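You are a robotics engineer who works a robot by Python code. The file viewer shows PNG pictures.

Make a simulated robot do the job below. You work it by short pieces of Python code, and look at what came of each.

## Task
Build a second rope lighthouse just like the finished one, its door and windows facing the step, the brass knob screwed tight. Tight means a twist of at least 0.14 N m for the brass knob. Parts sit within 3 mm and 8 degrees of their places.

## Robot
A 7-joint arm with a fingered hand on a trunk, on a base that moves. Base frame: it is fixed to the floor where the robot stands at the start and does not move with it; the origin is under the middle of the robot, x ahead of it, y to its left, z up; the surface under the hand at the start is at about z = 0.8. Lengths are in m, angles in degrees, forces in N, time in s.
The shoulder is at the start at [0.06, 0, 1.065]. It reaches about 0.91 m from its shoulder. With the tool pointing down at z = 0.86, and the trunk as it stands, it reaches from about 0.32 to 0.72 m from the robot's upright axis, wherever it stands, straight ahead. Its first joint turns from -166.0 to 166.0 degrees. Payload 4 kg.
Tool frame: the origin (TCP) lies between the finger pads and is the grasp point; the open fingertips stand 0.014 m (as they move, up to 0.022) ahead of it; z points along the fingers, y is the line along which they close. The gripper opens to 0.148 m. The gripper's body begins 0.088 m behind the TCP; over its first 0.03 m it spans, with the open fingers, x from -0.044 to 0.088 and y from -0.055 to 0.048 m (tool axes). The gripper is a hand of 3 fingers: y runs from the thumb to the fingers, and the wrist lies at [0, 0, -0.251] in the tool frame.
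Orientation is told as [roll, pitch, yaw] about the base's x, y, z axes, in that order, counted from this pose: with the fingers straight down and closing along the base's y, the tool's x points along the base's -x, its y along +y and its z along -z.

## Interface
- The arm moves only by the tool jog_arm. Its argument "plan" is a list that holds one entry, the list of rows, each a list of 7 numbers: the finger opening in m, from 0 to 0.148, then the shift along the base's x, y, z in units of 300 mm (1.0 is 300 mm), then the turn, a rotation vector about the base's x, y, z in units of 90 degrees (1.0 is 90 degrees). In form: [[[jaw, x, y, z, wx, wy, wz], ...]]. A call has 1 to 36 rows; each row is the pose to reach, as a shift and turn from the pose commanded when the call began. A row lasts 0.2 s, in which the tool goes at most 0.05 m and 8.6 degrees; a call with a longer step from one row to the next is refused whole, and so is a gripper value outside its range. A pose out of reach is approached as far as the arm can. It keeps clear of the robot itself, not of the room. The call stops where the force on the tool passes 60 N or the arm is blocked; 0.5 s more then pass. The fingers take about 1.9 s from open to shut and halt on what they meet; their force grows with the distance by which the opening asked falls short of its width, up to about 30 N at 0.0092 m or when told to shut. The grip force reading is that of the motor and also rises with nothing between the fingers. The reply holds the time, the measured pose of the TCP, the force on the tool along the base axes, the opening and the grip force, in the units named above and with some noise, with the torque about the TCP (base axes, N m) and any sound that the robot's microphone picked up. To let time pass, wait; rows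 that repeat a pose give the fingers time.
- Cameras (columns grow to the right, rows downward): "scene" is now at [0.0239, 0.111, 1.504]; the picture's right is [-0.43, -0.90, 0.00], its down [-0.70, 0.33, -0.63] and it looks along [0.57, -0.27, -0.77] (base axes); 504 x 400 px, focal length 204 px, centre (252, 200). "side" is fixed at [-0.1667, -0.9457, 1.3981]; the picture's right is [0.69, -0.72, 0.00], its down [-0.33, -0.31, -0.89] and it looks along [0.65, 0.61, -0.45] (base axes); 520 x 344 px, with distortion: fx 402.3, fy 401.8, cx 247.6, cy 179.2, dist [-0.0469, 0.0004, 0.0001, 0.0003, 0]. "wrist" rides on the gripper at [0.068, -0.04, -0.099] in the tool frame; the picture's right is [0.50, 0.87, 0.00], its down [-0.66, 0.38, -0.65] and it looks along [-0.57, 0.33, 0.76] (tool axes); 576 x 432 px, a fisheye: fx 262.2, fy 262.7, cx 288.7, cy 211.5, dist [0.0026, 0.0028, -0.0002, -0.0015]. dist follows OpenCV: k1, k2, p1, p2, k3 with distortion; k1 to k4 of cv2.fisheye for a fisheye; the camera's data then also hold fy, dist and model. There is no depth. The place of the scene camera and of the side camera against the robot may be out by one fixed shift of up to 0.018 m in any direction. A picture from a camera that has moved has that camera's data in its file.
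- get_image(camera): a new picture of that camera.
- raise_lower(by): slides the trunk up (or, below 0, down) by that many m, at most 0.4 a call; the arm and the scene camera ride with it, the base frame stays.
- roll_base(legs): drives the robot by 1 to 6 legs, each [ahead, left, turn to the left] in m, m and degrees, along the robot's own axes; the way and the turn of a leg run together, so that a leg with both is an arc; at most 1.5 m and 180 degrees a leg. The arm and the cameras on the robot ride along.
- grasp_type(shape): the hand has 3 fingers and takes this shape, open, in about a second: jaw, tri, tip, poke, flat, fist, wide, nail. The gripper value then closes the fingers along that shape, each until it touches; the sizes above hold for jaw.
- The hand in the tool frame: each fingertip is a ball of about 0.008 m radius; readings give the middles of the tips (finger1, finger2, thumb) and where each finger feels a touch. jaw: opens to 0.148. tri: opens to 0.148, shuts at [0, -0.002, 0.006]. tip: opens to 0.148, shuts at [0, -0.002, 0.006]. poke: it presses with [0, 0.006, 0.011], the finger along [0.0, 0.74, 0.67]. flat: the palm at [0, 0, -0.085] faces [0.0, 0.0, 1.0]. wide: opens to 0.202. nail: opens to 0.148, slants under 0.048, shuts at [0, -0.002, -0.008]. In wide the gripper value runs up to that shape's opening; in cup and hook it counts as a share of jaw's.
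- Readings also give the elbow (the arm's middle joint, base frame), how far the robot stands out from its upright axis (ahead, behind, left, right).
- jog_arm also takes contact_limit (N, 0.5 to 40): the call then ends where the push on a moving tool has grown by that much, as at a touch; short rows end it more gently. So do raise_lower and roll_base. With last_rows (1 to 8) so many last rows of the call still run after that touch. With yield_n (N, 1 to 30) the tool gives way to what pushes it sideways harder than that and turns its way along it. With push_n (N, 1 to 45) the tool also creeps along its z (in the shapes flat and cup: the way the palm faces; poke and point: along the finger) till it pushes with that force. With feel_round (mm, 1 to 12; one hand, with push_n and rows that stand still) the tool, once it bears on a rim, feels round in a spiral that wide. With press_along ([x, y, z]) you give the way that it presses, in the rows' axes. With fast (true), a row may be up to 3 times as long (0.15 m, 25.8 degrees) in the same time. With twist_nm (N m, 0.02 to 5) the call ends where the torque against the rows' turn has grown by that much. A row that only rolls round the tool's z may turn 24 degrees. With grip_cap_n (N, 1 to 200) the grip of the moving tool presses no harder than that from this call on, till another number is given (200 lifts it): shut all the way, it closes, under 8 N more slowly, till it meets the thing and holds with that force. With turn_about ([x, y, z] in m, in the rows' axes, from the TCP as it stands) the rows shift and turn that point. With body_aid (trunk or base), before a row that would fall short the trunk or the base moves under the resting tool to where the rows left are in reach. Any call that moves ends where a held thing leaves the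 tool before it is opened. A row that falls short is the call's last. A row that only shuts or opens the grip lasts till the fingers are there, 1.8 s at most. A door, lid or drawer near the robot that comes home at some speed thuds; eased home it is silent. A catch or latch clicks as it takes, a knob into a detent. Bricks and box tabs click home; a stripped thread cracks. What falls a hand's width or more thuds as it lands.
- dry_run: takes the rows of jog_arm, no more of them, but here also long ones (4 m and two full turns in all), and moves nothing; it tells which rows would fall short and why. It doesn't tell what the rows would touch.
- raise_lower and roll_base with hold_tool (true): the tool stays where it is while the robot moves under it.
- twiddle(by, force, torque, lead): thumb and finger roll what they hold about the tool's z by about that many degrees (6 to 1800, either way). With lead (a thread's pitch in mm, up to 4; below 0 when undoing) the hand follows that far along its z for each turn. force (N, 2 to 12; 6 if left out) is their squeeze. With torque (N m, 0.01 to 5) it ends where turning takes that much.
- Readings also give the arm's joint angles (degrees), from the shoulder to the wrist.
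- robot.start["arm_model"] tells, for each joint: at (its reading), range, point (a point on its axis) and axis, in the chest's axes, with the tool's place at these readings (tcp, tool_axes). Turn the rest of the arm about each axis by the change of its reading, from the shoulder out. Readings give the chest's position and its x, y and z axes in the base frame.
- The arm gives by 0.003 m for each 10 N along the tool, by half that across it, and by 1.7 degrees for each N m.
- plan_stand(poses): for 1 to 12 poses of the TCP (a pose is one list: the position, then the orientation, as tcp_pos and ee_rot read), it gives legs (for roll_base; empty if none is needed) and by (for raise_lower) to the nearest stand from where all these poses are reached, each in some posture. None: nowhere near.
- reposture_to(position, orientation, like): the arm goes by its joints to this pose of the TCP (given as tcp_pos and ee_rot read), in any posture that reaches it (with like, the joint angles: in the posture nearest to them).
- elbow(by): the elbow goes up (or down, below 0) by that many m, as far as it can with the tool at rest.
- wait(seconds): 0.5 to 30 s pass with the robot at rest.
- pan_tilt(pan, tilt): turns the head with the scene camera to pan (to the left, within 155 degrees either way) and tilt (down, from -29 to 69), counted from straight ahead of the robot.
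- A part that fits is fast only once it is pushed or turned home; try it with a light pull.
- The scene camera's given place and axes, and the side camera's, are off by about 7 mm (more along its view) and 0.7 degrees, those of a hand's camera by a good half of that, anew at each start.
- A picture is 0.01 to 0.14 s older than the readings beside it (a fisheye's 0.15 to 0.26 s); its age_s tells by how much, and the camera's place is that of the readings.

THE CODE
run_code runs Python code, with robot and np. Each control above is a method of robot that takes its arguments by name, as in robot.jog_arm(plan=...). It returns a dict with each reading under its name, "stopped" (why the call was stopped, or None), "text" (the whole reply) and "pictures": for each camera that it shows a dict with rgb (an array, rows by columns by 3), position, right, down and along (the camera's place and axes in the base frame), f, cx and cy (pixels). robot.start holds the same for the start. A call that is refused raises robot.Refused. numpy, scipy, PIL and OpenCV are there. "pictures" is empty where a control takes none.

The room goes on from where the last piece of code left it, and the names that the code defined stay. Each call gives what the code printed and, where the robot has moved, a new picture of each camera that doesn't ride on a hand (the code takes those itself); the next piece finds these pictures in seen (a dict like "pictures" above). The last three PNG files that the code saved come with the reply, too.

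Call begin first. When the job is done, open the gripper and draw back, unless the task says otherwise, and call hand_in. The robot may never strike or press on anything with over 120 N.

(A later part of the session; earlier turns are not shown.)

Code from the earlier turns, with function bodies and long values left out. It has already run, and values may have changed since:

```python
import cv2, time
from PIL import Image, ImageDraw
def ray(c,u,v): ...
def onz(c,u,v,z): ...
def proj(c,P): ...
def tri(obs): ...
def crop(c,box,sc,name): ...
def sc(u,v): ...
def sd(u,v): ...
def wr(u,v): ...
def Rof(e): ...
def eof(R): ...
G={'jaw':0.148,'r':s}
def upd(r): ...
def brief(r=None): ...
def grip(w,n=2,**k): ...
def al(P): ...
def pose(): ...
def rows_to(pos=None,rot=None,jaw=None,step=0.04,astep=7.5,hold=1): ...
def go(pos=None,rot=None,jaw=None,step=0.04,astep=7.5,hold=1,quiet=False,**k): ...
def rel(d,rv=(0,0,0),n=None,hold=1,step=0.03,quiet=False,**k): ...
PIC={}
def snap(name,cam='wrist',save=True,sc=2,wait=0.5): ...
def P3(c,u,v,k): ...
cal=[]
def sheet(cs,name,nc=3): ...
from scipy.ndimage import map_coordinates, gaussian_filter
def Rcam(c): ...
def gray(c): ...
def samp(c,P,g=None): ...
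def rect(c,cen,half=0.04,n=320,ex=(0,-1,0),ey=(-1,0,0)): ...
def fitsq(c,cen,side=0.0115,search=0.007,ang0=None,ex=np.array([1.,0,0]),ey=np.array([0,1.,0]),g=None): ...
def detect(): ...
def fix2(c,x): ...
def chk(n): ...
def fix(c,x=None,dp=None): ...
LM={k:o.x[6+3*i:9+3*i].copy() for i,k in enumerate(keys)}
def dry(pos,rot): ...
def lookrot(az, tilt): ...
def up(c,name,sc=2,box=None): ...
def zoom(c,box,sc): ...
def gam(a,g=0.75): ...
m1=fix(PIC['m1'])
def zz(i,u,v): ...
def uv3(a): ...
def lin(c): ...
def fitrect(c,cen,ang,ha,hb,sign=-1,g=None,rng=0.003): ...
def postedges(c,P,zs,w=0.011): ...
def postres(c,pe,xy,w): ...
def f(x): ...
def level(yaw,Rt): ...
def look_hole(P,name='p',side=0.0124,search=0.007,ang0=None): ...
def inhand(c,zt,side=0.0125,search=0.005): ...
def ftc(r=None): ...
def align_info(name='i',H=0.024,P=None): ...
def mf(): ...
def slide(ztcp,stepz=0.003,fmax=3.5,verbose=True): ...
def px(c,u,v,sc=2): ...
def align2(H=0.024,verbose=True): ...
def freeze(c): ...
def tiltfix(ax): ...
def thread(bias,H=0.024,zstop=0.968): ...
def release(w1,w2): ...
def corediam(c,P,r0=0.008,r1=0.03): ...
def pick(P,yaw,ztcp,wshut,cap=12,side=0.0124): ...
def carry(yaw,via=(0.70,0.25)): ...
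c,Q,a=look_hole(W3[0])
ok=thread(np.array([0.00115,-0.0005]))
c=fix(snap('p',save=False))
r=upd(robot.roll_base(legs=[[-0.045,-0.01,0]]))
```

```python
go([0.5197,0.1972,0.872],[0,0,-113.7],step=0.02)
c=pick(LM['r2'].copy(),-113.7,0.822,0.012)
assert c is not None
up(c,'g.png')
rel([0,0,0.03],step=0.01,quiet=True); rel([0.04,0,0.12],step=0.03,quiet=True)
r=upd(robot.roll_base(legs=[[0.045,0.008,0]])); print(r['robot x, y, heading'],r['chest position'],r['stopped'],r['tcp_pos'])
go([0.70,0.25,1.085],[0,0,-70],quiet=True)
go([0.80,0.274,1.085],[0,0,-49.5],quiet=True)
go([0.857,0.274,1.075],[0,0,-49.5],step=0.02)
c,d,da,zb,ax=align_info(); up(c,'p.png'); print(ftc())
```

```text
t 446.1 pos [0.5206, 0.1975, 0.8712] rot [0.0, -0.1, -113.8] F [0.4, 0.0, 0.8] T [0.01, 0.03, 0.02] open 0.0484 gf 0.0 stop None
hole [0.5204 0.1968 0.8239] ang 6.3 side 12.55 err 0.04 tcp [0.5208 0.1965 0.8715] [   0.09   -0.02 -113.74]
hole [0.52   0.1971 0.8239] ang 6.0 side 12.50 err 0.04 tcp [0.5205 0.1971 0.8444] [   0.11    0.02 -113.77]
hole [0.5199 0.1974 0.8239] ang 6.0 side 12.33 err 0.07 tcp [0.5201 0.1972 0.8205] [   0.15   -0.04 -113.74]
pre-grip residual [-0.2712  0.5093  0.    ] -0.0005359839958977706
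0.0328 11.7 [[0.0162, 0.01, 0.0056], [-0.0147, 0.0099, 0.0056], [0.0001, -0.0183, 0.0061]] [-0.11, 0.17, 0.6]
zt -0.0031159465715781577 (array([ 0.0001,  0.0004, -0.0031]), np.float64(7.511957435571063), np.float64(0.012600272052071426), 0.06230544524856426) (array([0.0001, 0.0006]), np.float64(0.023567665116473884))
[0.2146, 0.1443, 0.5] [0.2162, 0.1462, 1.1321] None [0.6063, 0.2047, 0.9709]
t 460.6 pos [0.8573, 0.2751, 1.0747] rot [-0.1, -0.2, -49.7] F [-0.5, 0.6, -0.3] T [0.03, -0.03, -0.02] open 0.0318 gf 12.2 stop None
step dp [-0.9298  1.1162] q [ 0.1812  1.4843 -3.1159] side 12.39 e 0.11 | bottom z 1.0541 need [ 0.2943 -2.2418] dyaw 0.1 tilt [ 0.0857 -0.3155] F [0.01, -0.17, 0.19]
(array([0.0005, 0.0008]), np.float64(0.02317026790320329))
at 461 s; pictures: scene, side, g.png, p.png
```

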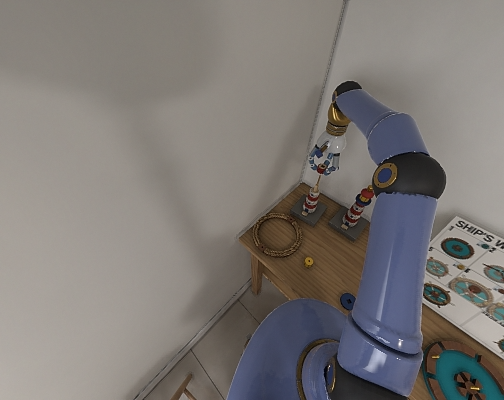

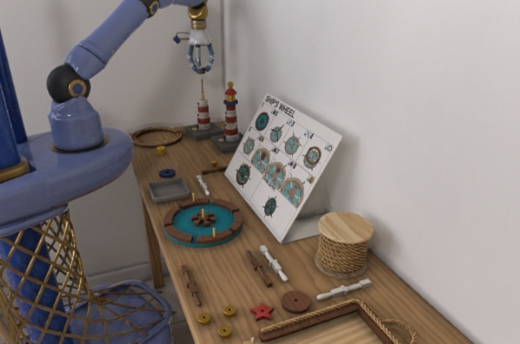

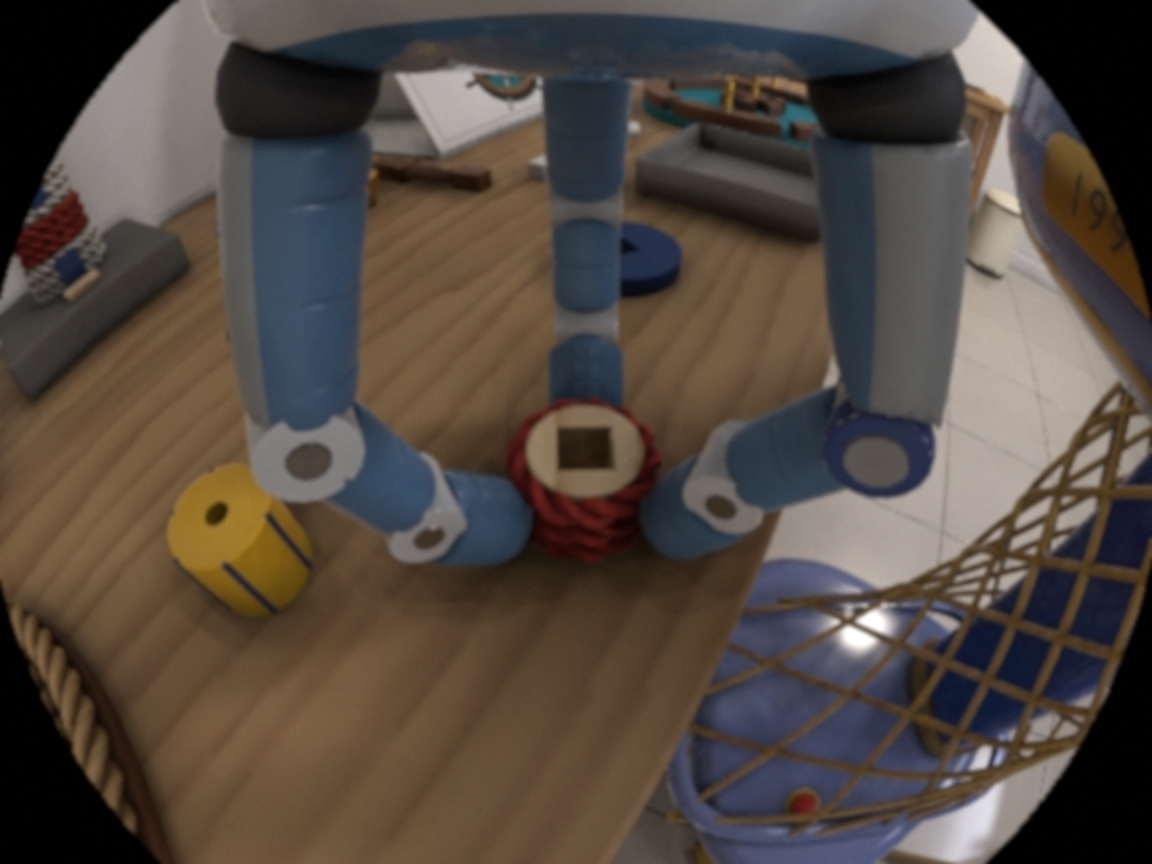

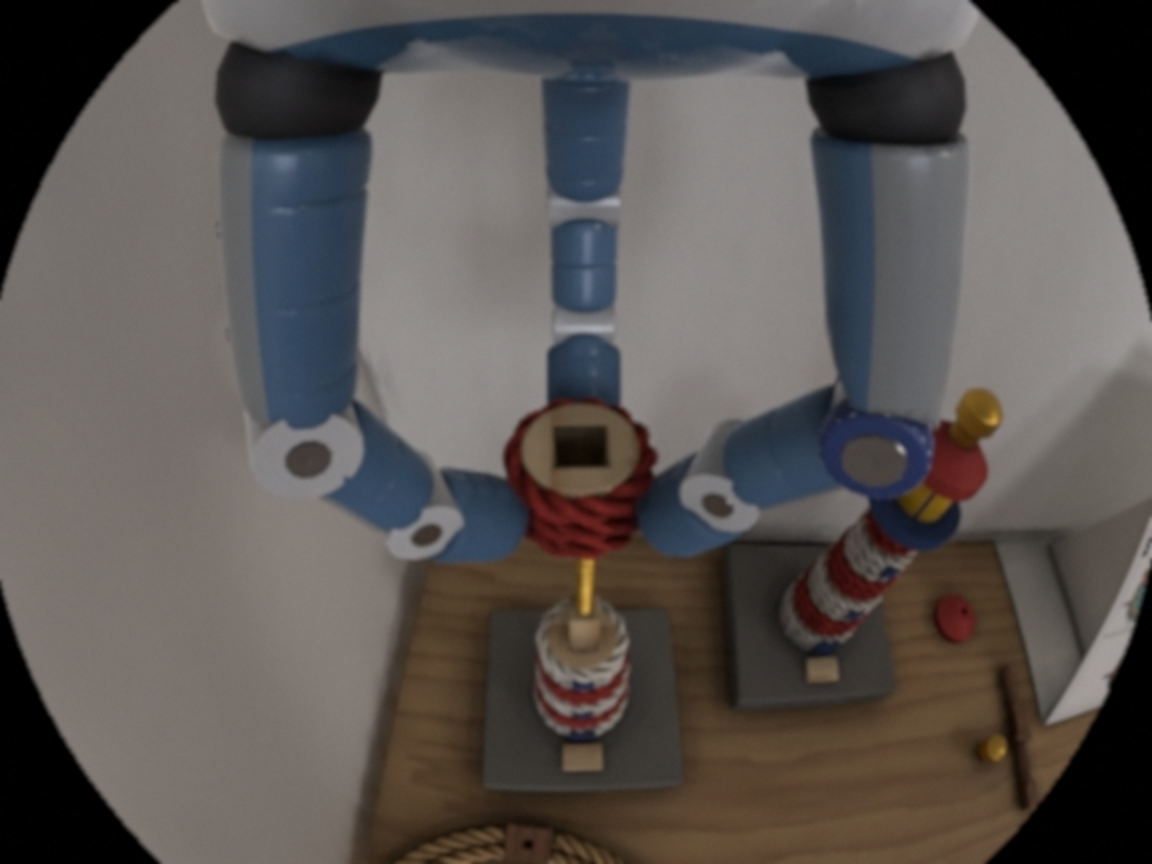

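```python
freeze(c); ok=thread(np.array([0.0009,-0.0003])); print(ok)
if ok:
    F=slide(0.975,verbose=False); print(F,G['r']['tcp_pos'])
    F=slide(0.964,stepz=0.0012,fmax=1.5); c,d,da,zb,ax=align2()
    if zb<0.953: release(0.039,0.05)
c=fix(snap('p',save=False)); up(c,'p.png',2)
```

```text
frozen [ 0.1812  1.4843 -3.1159] 70.83904431691934 0.012385857433650919 0.10976665002727551
dp [-0.8412  1.1837] zb 1.0541 need [ 0.2151 -2.3105] dyaw 0.1 tilt [ 0.08 -0.31] F [0.02, -0.43, -0.31]
dp [ 1.0586 -0.0971] zb 0.9830 need [-2.7169  2.2408] dyaw 0.1 tilt [-0.18  0.25] F [-0.14, -0.24, -0.39]
dp [-0.2535 -0.9115] zb 0.9844 need [-1.0349  0.5506] dyaw 0.0 tilt [-0.14  0.29] F [-0.18, 0.04, -0.14]
0.9829 [0.8581, 0.2733, 1.0029] [ 0.27 -0.26 -0.05] [0.02, -0.03, -0.03]
0.9814 [0.8572, 0.273, 1.0018] [ 0.05 -0.45 -0.1 ] [0.01, -0.02, 0.0]
0.9799 [0.8576, 0.2721, 1.0018] [-0.17  0.06  0.05] [0.0, -0.04, 0.04]
0.9784 [0.858, 0.2722, 0.9986] [-0.54 -0.08 -0.37] [0.01, 0.01, -0.02]
0.9769 [0.8568, 0.2721, 0.997] [-0.21  0.09 -0.24] [-0.04, -0.06, -0.01]
0.9754 [0.8566, 0.2719, 0.996] [ 1.13  0.28 -0.08] [-0.02, -0.05, -0.06]
0.9739 [0.8571, 0.2724, 0.994] [ 0.02 -0.08 -0.35] [0.02, -0.04, 0.01]
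0.9724 [0.8565, 0.2729, 0.992] [0.37 0.1  0.04] [-0.01, 0.03, -0.02]
0.9709 [0.8571, 0.2724, 0.9912] [-0.03  0.84  0.24] [0.07, 0.0, 0.02]
0.9694 [0.8583, 0.2733, 0.9898] [ 0.34  1.08 -0.09] [0.04, 0.03, 0.0]
0.9679 [0.8572, 0.2728, 0.9888] [-0.31 -0.68 -0.12] [-0.03, -0.02, -0.04]
dp [0.1831 0.3121] zb 0.9678 need [-1.0863 -0.1332] dyaw 0.1 tilt [-0.12  0.23] F [0.11, -0.48, 0.06]
True
[-0.49 -0.14 -0.09] [0.8578, 0.274, 0.9748]
0 [0.8568, 0.2734, 0.9734] [ 0.44 -0.14 -0.58]
1 [0.8581, 0.2725, 0.972] [-0.26 -0.18 -0.27]
2 [0.8583, 0.2725, 0.9714] [-0.17 -0.28 -0.11]
3 [0.857, 0.2736, 0.9712] [-0.48 -1.91  0.8 ]
4 [0.8573, 0.2741, 0.9691] [ 0.84 -1.97  1.44]
5 [0.8575, 0.272, 0.9675] [ 0.12 -0.71 -0.37]
6 [0.8567, 0.2721, 0.9666] [-0.08 -0.3   1.53]
dp [0.3071 0.1451] zb 0.9454 need [-1.3105 -0.0128] dyaw 0.1 tilt [-0.25  0.14] F [0.07, -0.28, 2.13]
heard: None [0.16, -0.23, 0.96]
heard: None
at 496 s; pictures: scene, side, p.png
```

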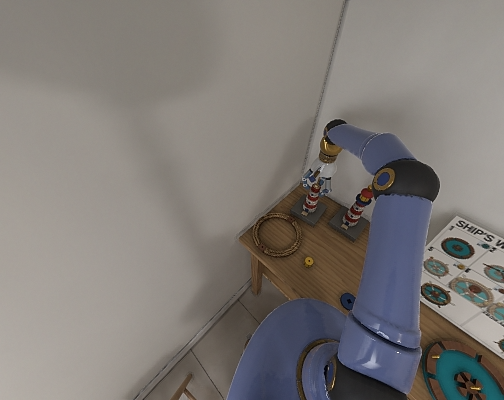

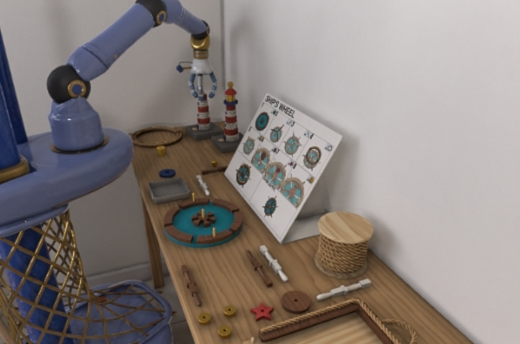

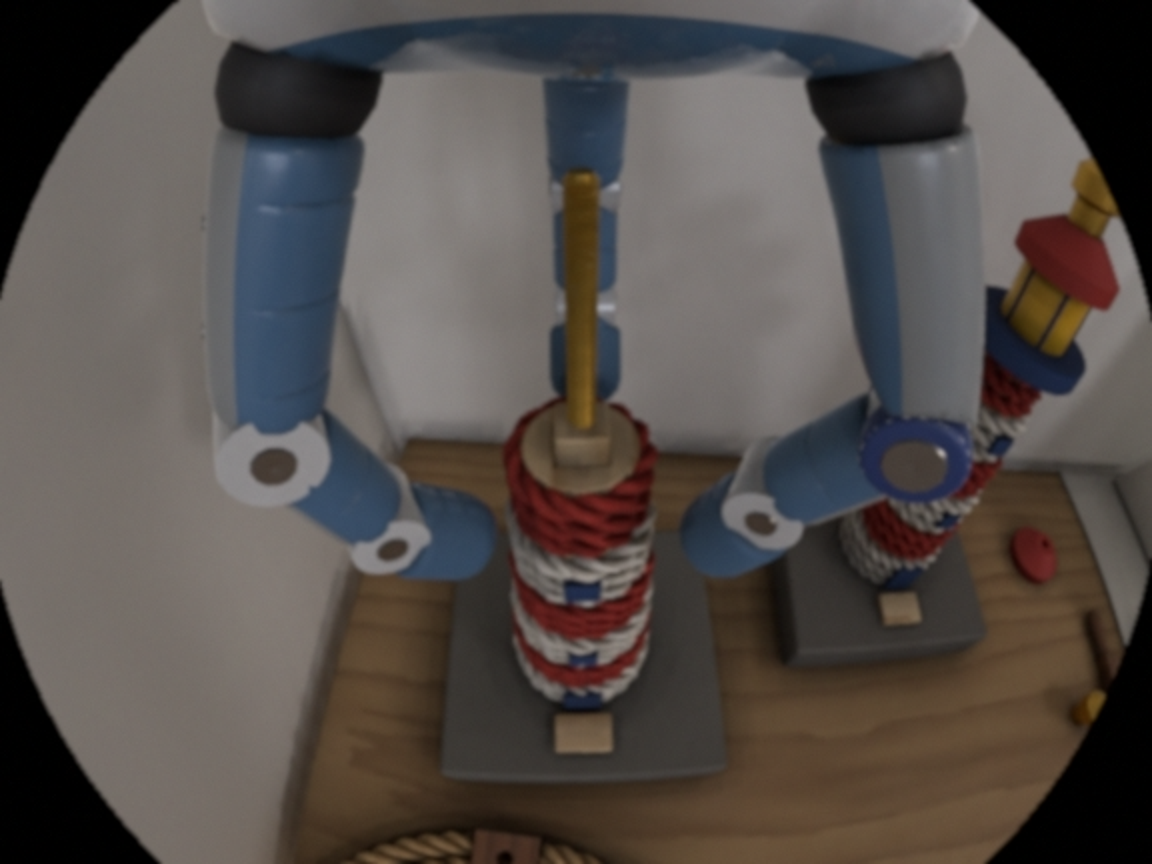

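```python
rel([0,0,0.12],step=0.025,quiet=True)
go([0.68,0.22,1.06],[0,0,-70],jaw=0.068,quiet=True)
go([0.56,0.10,0.95],[0,0,-84.5],quiet=True)
go([0.5166,0.0717,0.86],[0,0,-84.5],step=0.02)
c,Q,a=look_hole(LM['blue']); up(c,'p.png'); print(G['r']['joint angles'])
Image.fromarray(gam(rect(c,Q,0.04,640),0.6)).save('s1.png')
```

```text
t 502.8 pos [0.5221, 0.0751, 0.8653] rot [-0.5, 0.3, -84.3] F [0.5, -0.3, -0.4] T [0.03, -0.01, -0.01] open 0.0675 gf 0.1 stop None
hole [0.5178 0.0729 0.8087] ang 34.8 side 12.43 err 0.09 tcp [0.5237 0.0749 0.8657] [ -0.42   0.22 -84.35]
[25.4, 23.3, 9.3, 146.6, -18.8, 11.4, -3.6]
at 503 s; pictures: scene, side, p.png, s1.png
```

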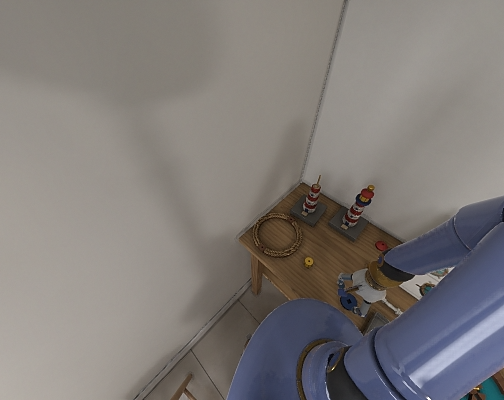

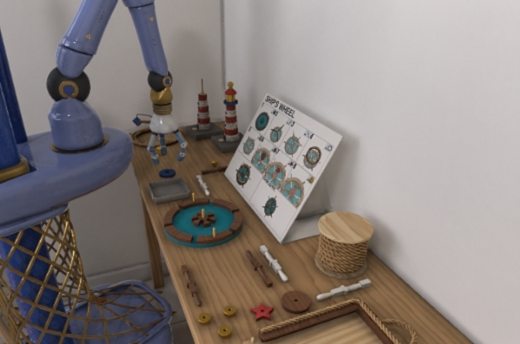

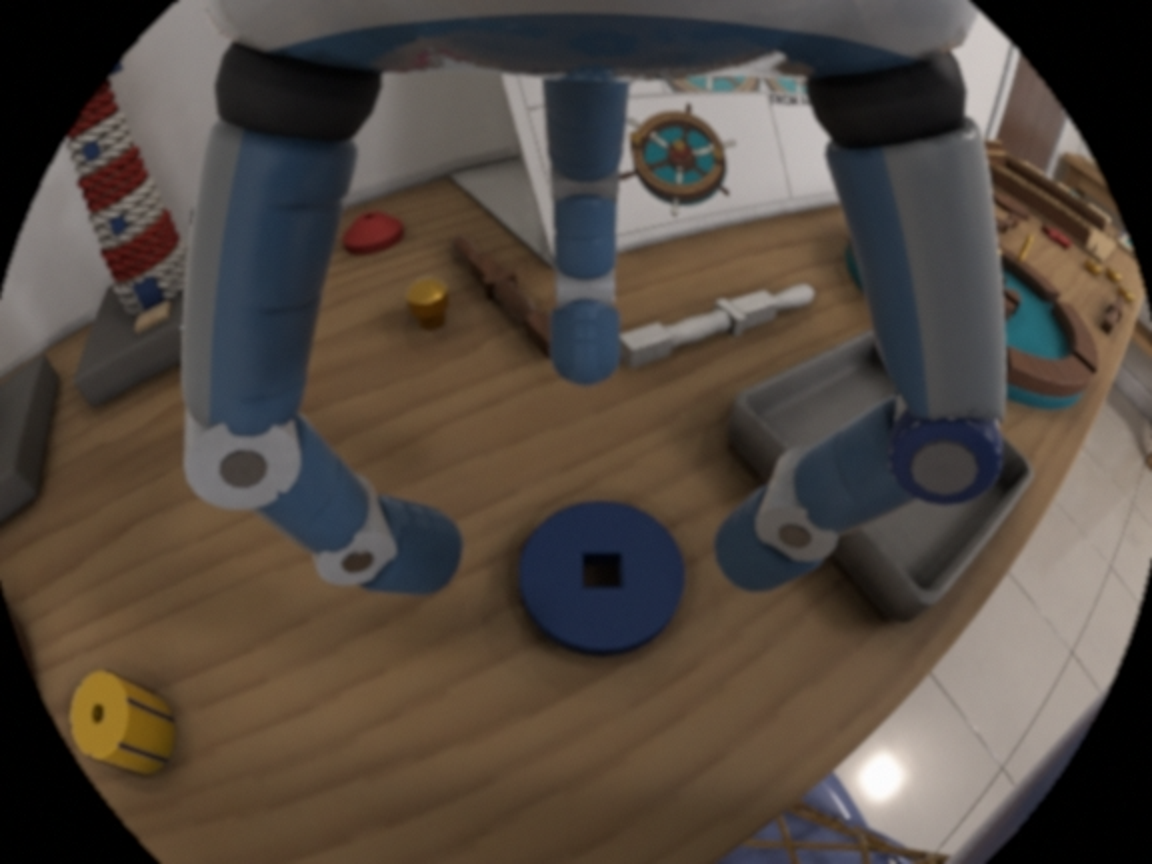

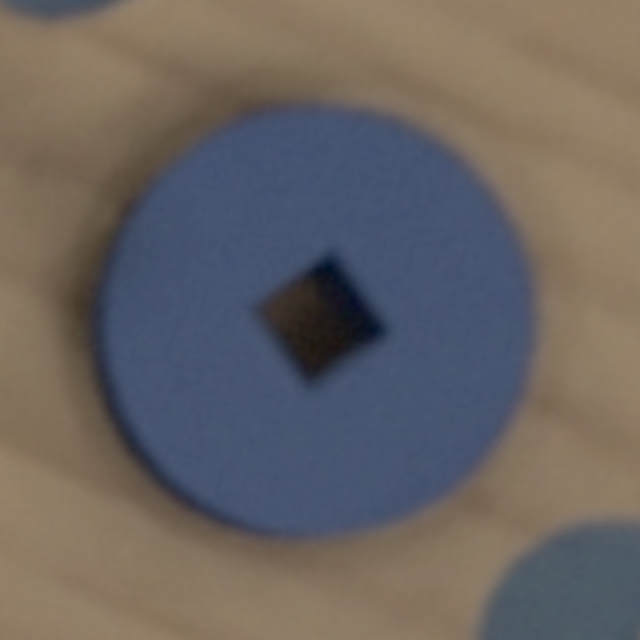

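```python
rel([0.01,0,0.03],quiet=True)
r=upd(robot.roll_base(legs=[[-0.045,-0.008,0]],hold_tool=True)); print(r['robot x, y, heading'],r['chest position'],r['stopped'],r['tcp_pos'])
_gray=gray
def gray(c): return c['rgb'].astype(float)@[0,0.1,0.9]
go([0.517,0.072,0.84],[0,0,-84.5],jaw=0.07,step=0.02)
c,Q,a=look_hole(LM['blue'])
d=Q-c['T'][0]; rel([d[0],d[1],0.820-c['T'][0][2]],level(-84.5,c['T'][1]),step=0.008,contact_limit=3)
c,Q2,a=look_hole(Q)
d=Q2-c['T'][0]; rel([d[0],d[1],0],level(-84.5,c['T'][1]),quiet=True)
for i in range(12):
    rel([0,0,-0.001],quiet=True); F=mf(); print(G['r']['tcp_pos'],F,G['r'].get('touch'))
    if F[2]>1.0: break
c,Q3,a=look_hole(Q); up(c,'p.png')
```

```text
[0.1723, 0.1411, 0.3] [0.171, 0.1362, 1.1325] None [0.5331, 0.0745, 0.8975]
t 506.9 pos [0.5188, 0.0701, 0.8396] rot [0.1, -0.1, -84.5] F [-0.2, 0.7, 0.2] T [-0.02, 0.02, 0.03] open 0.0695 gf 0.0 stop None
hole [0.518  0.0724 0.8087] ang 36.1 side 12.30 err 0.11 tcp [0.5193 0.0704 0.8393] [  0.12   0.01 -84.41]
t 508.7 pos [0.5177, 0.0738, 0.8185] rot [0.1, -0.1, -84.5] F [0.4, -0.6, 0.5] T [-0.02, 0.01, -0.03] open 0.0695 gf 0.0 stop None
hole [0.5177 0.0723 0.8087] ang 35.3 side 12.47 err 0.04 tcp [0.5177 0.0734 0.8183] [  0.06  -0.14 -84.35]
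[0.5179, 0.0724, 0.8188] [-0.4   0.19 -0.05] None
[0.5162, 0.0727, 0.817] [ 0.19 -0.32 -0.18] None
[0.5176, 0.0728, 0.8148] [-0.27 -0.13  0.26] None
[0.5158, 0.0721, 0.8149] [-0.37 -0.05 -0.01] None
[0.5159, 0.0721, 0.8147] [-0.07 -0.45  2.46] [[0.0382, 0.0199, 0.0149], None, None]
hole [0.5175 0.0723 0.8087] ang 35.7 side 12.52 err 0.06 tcp [0.5167 0.0725 0.8147] [  0.33   0.01 -84.9 ]
at 515 s; pictures: scene, side, p.png
```

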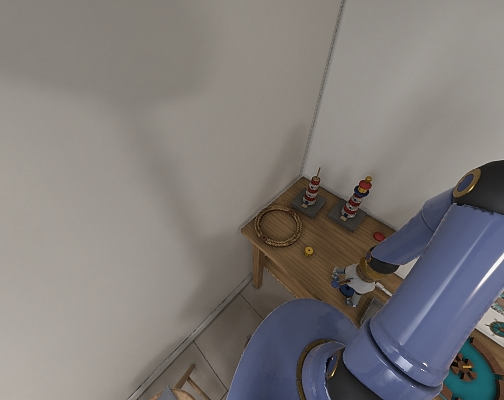

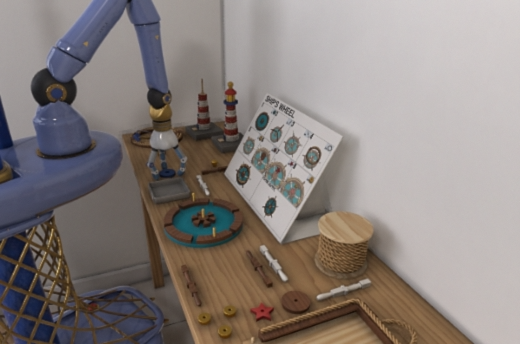

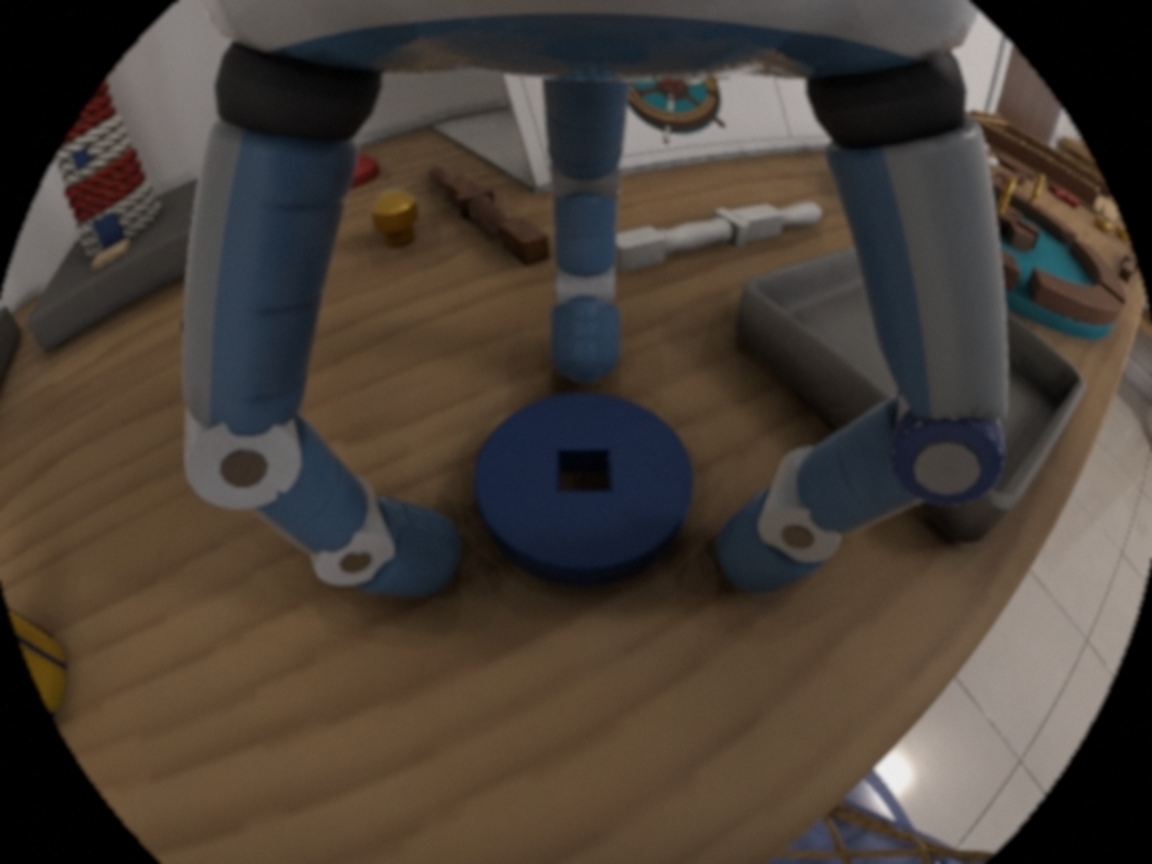

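```python
r=grip(0.035,n=3,grip_cap_n=7); print(r['opening'],r['grasp_force'],r.get('touch'),r['fingertips'],r['mean force'])
c=fix(snap('g',save=False)); pt,Rt=c['T']
G['zt']=pt[2]-0.8087; G['axis']=Rt.T@[0,0,-1.]; print(G['zt'],inhand(c,G['zt']),ftc())
rel([0,0,0.016],step=0.004)
c=fix(snap('t',save=False)); print(inhand(c,G['zt']),ftc(),G['r'].get('touch'),G['r']['opening']); up(c,'p.png')
```

```text
0.0483 6.9 [[0.0243, 0.0137, 0.0078], [-0.0233, 0.0152, 0.0071], [0.0002, -0.0284, 0.0087]] [[0.0284, 0.0164, 0.0059], [-0.0296, 0.0163, 0.006], [-0.0008, -0.0312, 0.0061]] [-0.28, 0.2, 4.27]
0.0053474264172115316 (array([0.0004, 0.0005, 0.0053]), np.float64(37.150443672763686), np.float64(0.01247618303315523), 0.11528027550714683) (array([-0.0006,  0.0014]), np.float64(0.03261860138174484))
t 518.0 pos [0.517, 0.0725, 0.83] rot [0.1, -0.1, -84.8] F [0.2, -1.0, -1.2] T [-0.05, -0.03, 0.03] open 0.0482 gf 6.7 stop None
(array([0.0003, 0.0005, 0.0053]), np.float64(37.15027803998696), np.float64(0.012493812437589066), 0.11903637711097942) (array([-0.0008,  0.0013]), np.float64(0.03246425627346033)) [[0.0225, 0.0136, 0.0068], [-0.0227, 0.0149, 0.0063], [-0.0007, -0.0247, 0.0055]] 0.0482
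at 519 s; pictures: scene, side, p.png
```

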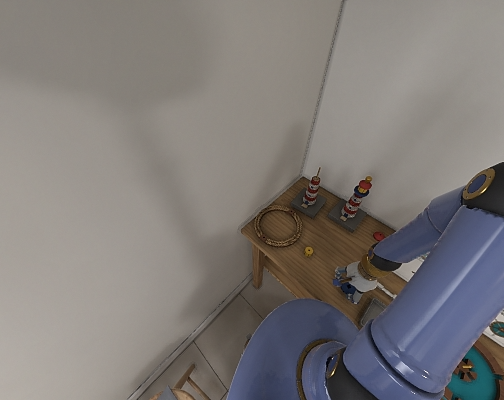

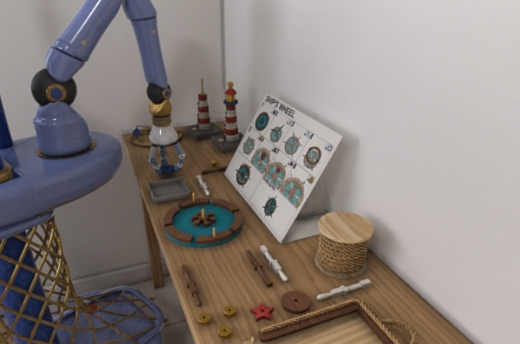

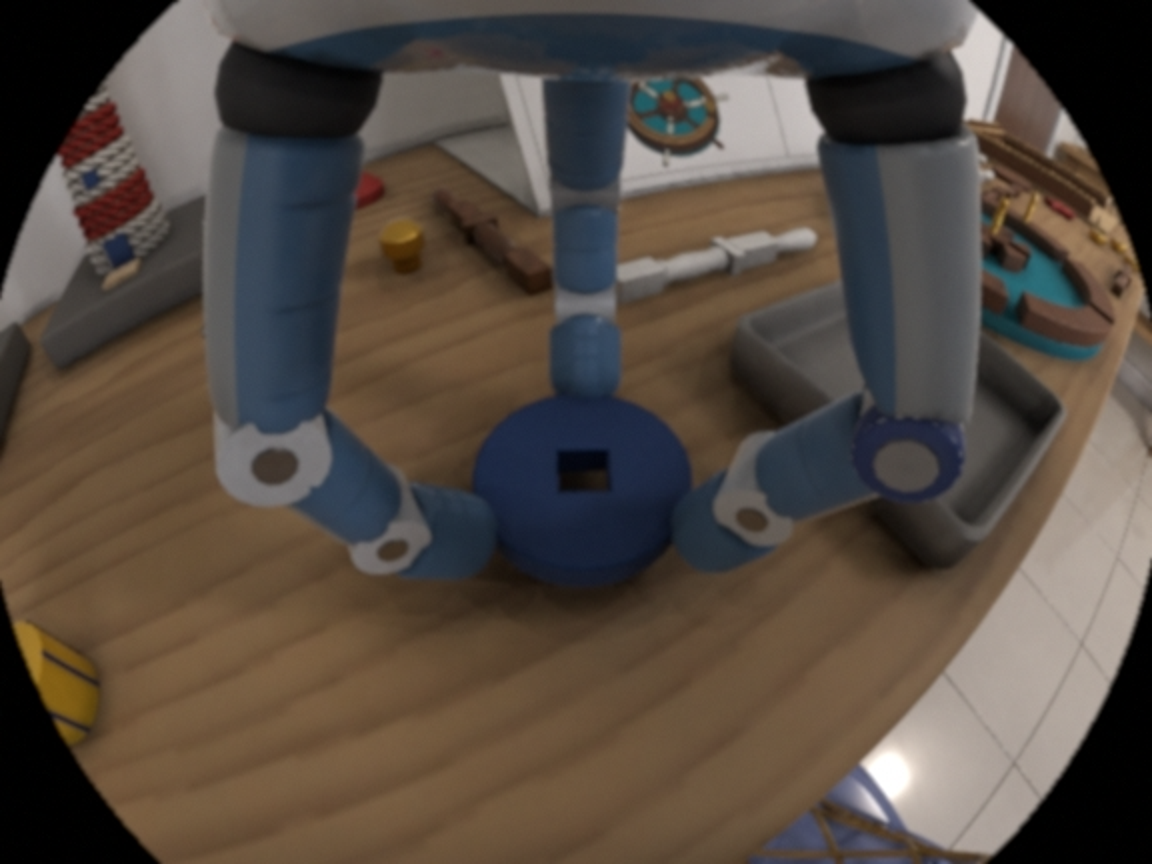

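```python
upd(robot.wait(seconds=3))
c=fix(snap('t',save=False)); q=inhand(c,G['zt']); print(q,G['r'].get('touch'),G['r']['opening'])
assert np.linalg.norm(q[0][:2]-[0.0003,0.0005])<0.0006
rel([0.05,0.03,0.03],step=0.015,quiet=True)
r=upd(robot.roll_base(legs=[[0.045,0.008,0]])); print(r['robot x, y, heading'],r['chest position'],r['stopped'],r['tcp_pos'])
c=fix(snap('t',save=False)); print(inhand(c,G['zt']))
go([0.70,0.20,0.90],[0,0,-51],step=0.02,quiet=True)
go([0.73,0.26,1.075],[0,0,-51],step=0.02,quiet=True)
go([0.857,0.274,1.068],[0,0,-51],step=0.015)
c,d,da,zb,ax=align_info(H=0.009); up(c,'p.png'); print(ftc())
```

```text
(array([0.0005, 0.0009, 0.0053]), np.float64(37.46165521326094), np.float64(0.012512536032930401), 0.07095951170506518) [[0.0237, 0.014, 0.0062], [-0.0233, 0.0145, 0.0055], [-0.0001, -0.025, 0.0057]] 0.0478
[0.2196, 0.147, 0.4] [0.2163, 0.1455, 1.1331] None [0.6093, 0.1101, 0.8623]
(array([0.0009, 0.0007, 0.0053]), np.float64(37.56262489993353), np.float64(0.013304577022907816), 0.32036772796369895)
t 531.9 pos [0.8564, 0.2735, 1.0656] rot [-0.2, 0.1, -50.9] F [-0.6, 0.1, 0.4] T [0.06, 0.01, 0.0] open 0.0477 gf 7.0 stop None
step dp [-1.4406 -0.5619] q [-4.8451  4.4354  5.3474] side 12.38 e 0.72 | bottom z 1.0520 need [-5.719   1.3984] dyaw 2.5 tilt [-0.1221  0.0301] F [-0.32, 0.12, -0.02]
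(array([-0.0007,  0.0018]), np.float64(0.03177686643665308))
at 532 s; pictures: scene, side, p.png
```

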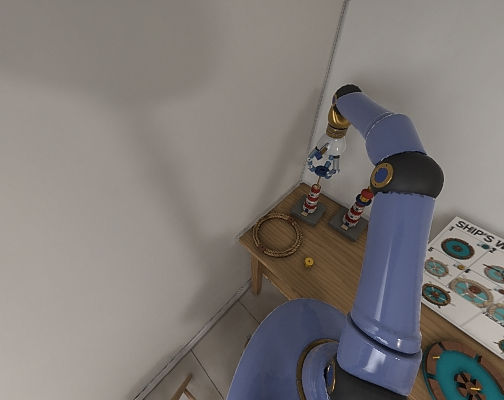

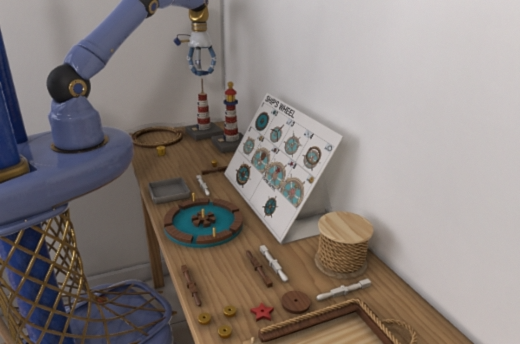

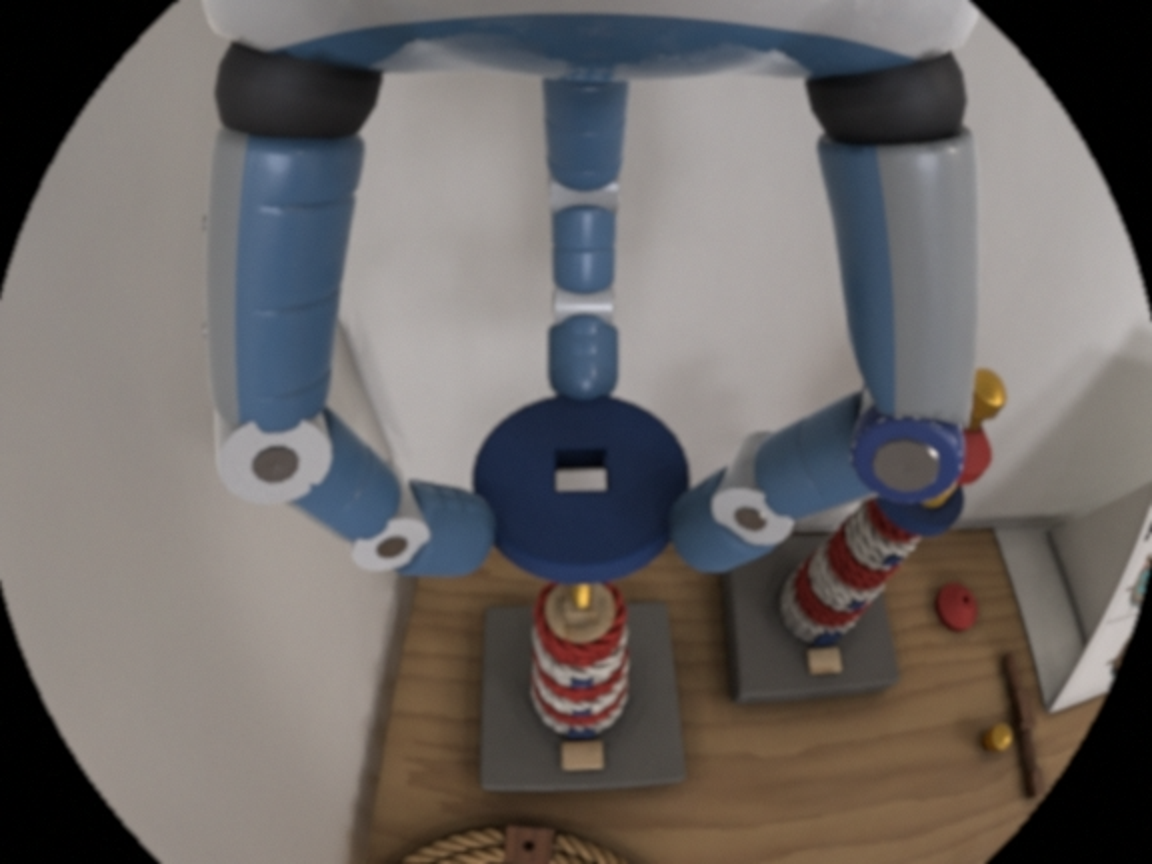

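```python
def gray(c):
    I=gaussian_filter(c['rgb'].astype(float),(0.5,0.5,0)); ref=np.median(I[185:200,255:265].reshape(-1,3),0)
    return -np.minimum(np.linalg.norm(I-ref,axis=2),25)*4
print(inhand(c,G['zt']))
pt,Rt=c['T']
cs=[Rt.T@(onz(*px(c,u,v),pt[2]-G['zt'])-pt) for u,v in [(556,450),(606,450),(607,491),(556,491)]]; print(np.array(cs)*1000,np.mean(cs,0)*1000)
up(c,'p.png',8,(250,165,320,225))
```

```text
(array([0.0008, 0.0011, 0.0053]), np.float64(69.33124097705327), np.float64(0.013597398170200685), 0.21648282701930593)
[[-1.8434  9.7491  5.337 ]
 [-8.068  -1.2391  5.3485]
 [ 3.0009 -7.3143  5.3553]
 [ 8.9726  3.229   5.3442]] [0.5155 1.1062 5.3463]
at 532 s; pictures: p.png
```

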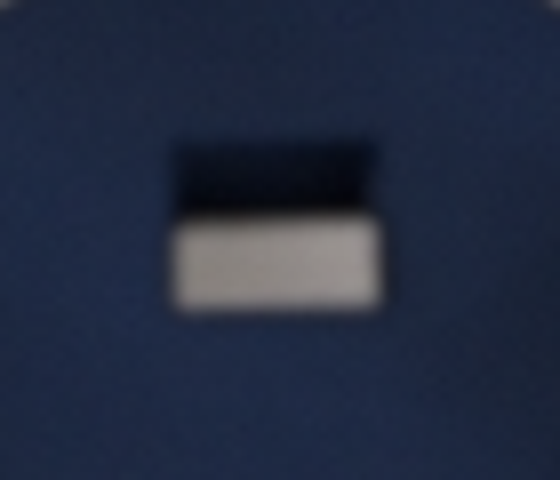

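```python
gray=_gray
G['qf']=np.array([0.0005,0.0011,G['zt']]); G['nf']=Rt.T@uv3(70.0)
ok=thread(np.array([0.0009,-0.0003]),H=0.009,zstop=0.975); print(ok)
up(fix(PIC['i']),'p.png',3,(168,20,408,330))
```

```text
dp [-1.3066 -0.552 ] zb 1.0521 need [ 0.2037 -0.6539] dyaw 0.9 tilt [-0.12  0.03] F [0.03, -0.07, 0.09]
dp [0.9659 1.0784] zb 0.9848 need [-1.9785 -1.1793] dyaw 0.1 tilt [-0.26  0.02] F [0.13, 0.25, 0.07]
dp [ 0.1241 -0.1501] zb 0.9853 need [-0.6807 -0.157 ] dyaw 0.1 tilt [-0.19  0.  ] F [0.27, 0.42, -0.31]
dp [-0.481  -0.7493] zb 0.9856 need [-1.2951  0.6798] dyaw 0.3 tilt [-0.23  0.02] F [-0.05, -0.16, -0.25]
dp [-0.4358 -0.7327] zb 0.9856 need [-1.3123  0.6633] dyaw 0.3 tilt [-0.23  0.02] F [-0.12, 0.18, -0.46]
0.9841 [0.8569, 0.2733, 0.9984] [0.12 0.09 0.05] [0.02, 0.0, -0.03]
0.9826 [0.8562, 0.2725, 0.9974] [-0.06  0.08 -0.16] [0.01, -0.01, 0.03]
0.9811 [0.8557, 0.2706, 0.994] [ 0.22  0.14 -0.2 ] [0.03, -0.03, 0.02]
0.9796 [0.8576, 0.2723, 0.9933] [-0.21  0.13 -0.36] [0.0, -0.02, 0.04]
0.9781 [0.8561, 0.2727, 0.9916] [ 0.37  0.21 -0.49] [-0.02, 0.02, -0.01]
0.9766 [0.8568, 0.2733, 0.9903] [ 0.06  0.03 -0.17] [0.02, 0.02, 0.05]
0.9751 [0.8568, 0.2726, 0.9889] [ 0.    0.14 -0.18] [0.01, 0.01, -0.01]
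0.9736 [0.8544, 0.2717, 0.9883] [2.17 0.98 0.55] [0.01, -0.09, 0.0]
dp [-0.4638  0.4126] zb 0.9733 need [1.2127 0.1511] dyaw -0.4 tilt [-0.17 -0.02] F [2.72, 0.72, 0.97]
True
at 552 s; pictures: scene, side, p.png
```

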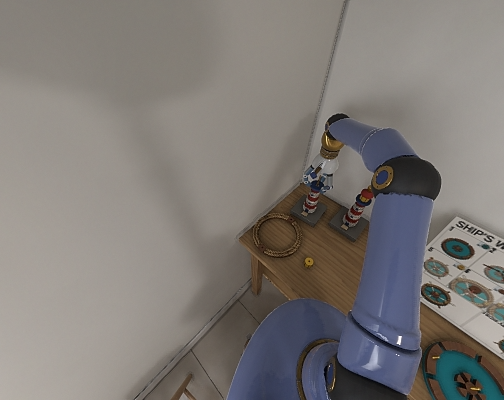

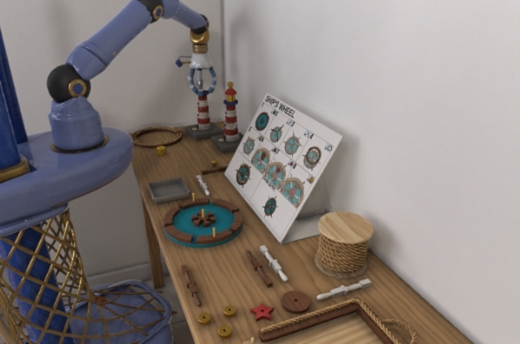

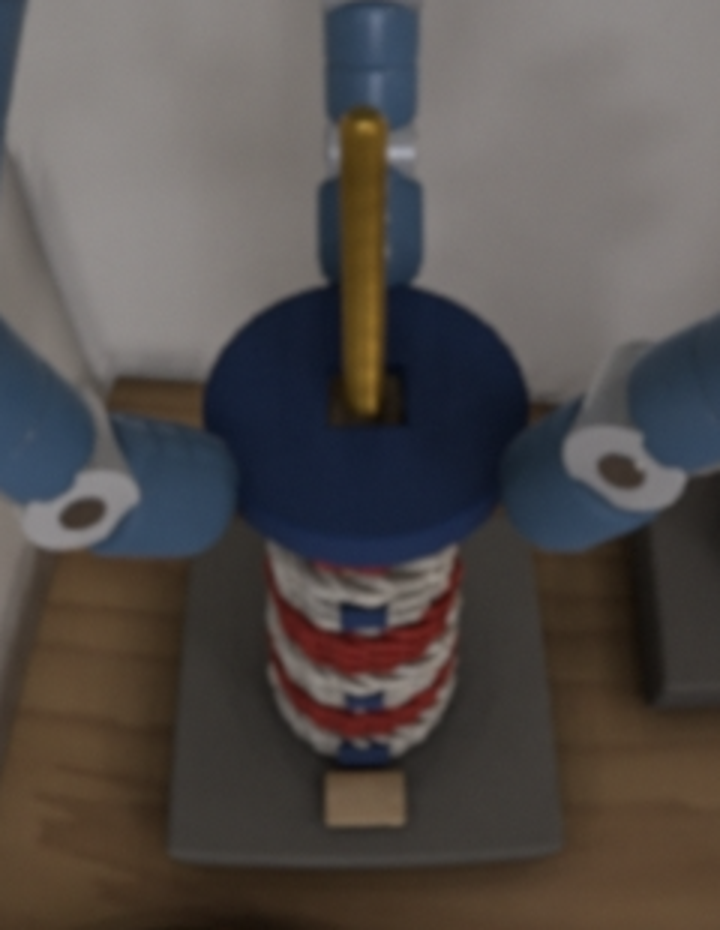

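```python
rel([0.0012,0.0004,0],quiet=True); print(mf())
F=slide(0.980,stepz=0.001,fmax=1.2); c,d,da,zb,ax=align2(0.009)
up(c,'p.png',3,(168,20,408,330))
```

```text
[0.58 1.58 0.61]
0 [0.8567, 0.273, 0.9872] [0.4  1.19 0.71]
1 [0.8571, 0.2724, 0.9858] [0.08 0.65 0.97]
2 [0.8571, 0.2725, 0.9852] [0.04 0.02 2.11]
dp [-0.2674 -0.4094] zb 0.9706 need [-0.1142  0.1208] dyaw -0.5 tilt [-0.19  0.03] F [-0.51, 0.01, 2.21]
at 557 s; pictures: scene, side, p.png
```

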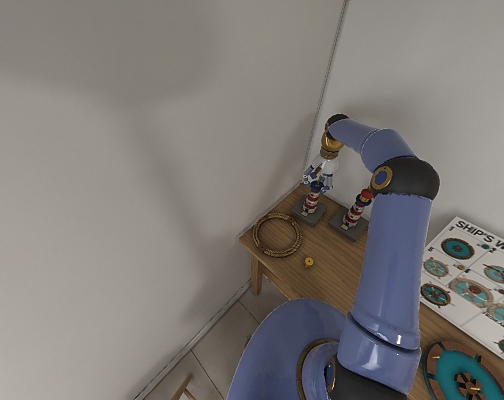

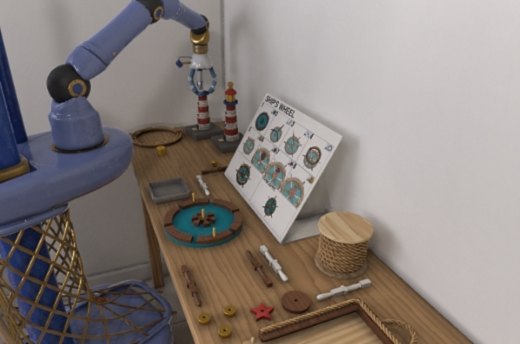

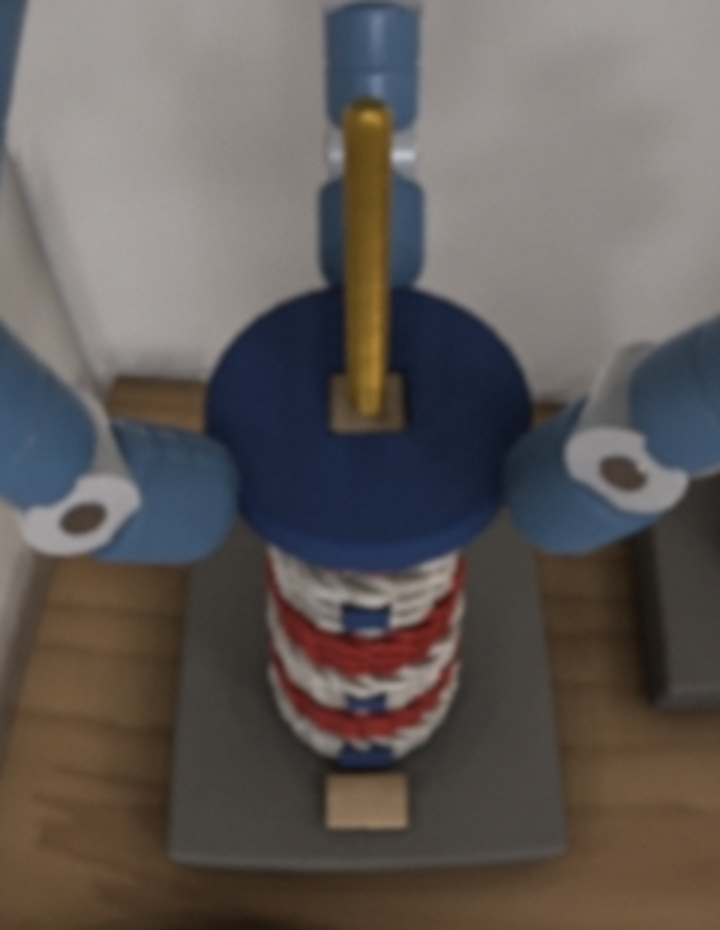

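```python
release(0.058,0.066)
c=fix(snap('gal',save=False))
rel([0,0,0.09],step=0.025,quiet=True)
# model axis
mk=tri([px(m1,682,192),px(fix(PIC['r1']),(968-576)*2,131*2),px(fix(PIC['gal']),1090,150)][:2]); print('model knob',mk)
go([0.68,0.24,1.06],[0,0,-50],jaw=0.05,quiet=True)
LAN=tri([(fix(cal[0]),302,104),(fix(cal[1]),834-576,114),(fix(cal[3]),281,553-432),(fix(cal[9]),319,631-432),(fix(cal[10]),852-576,629-432),(fix(cal[11]),1398-1152,617-432)]); print(LAN); LAN=LAN[0]
go([LAN[0],LAN[1],0.95],[0,0,-50],quiet=True)
go([LAN[0],LAN[1],0.865],[0,0,-50],step=0.02)
c=fix(snap('l1',save=False)); up(c,'p.png')
def unwrap(c,P,r,z0,z1,a0,a1,n=720,m=120):
    th=np.radians(np.linspace(a0,a1,n)); z=np.linspace(z1,z0,m)
    Pp=np.stack([P[0]+r*np.cos(th)[None]+0*z[:,None],P[1]+r*np.sin(th)[None]+0*z[:,None],z[:,None]+0*th[None]],-1)
    uv=proj(c,Pp.reshape(-1,3)).reshape(m,n,2).astype(np.float32)
    return cv2.remap(c['rgb'],uv[...,0],uv[...,1],cv2.INTER_CUBIC)
Image.fromarray(gam(rect(c,LAN,0.03,600))).save('s1.png')
```

```text
heard: None [0.06, 0.14, 0.64]
heard: None
model knob (array([0.8427, 0.0972, 1.0434]), [array([ 0.5, -0.7]), array([-0.5,  0.6])])
(array([0.6061, 0.2286, 0.8263]), [array([-0.5, -0.6]), array([0. , 1.1]), array([-0.2, -0.1]), array([-0.2, -0.1]), array([-0. , -0.1]), array([-1.1, -0.2])])
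t 565.7 pos [0.6056, 0.2297, 0.866] rot [0.3, 0.2, -49.7] F [-0.5, 0.6, -0.3] T [-0.02, -0.01, 0.03] open 0.0502 gf 0.2 stop None
at 566 s; pictures: scene, side, p.png, s1.png
```

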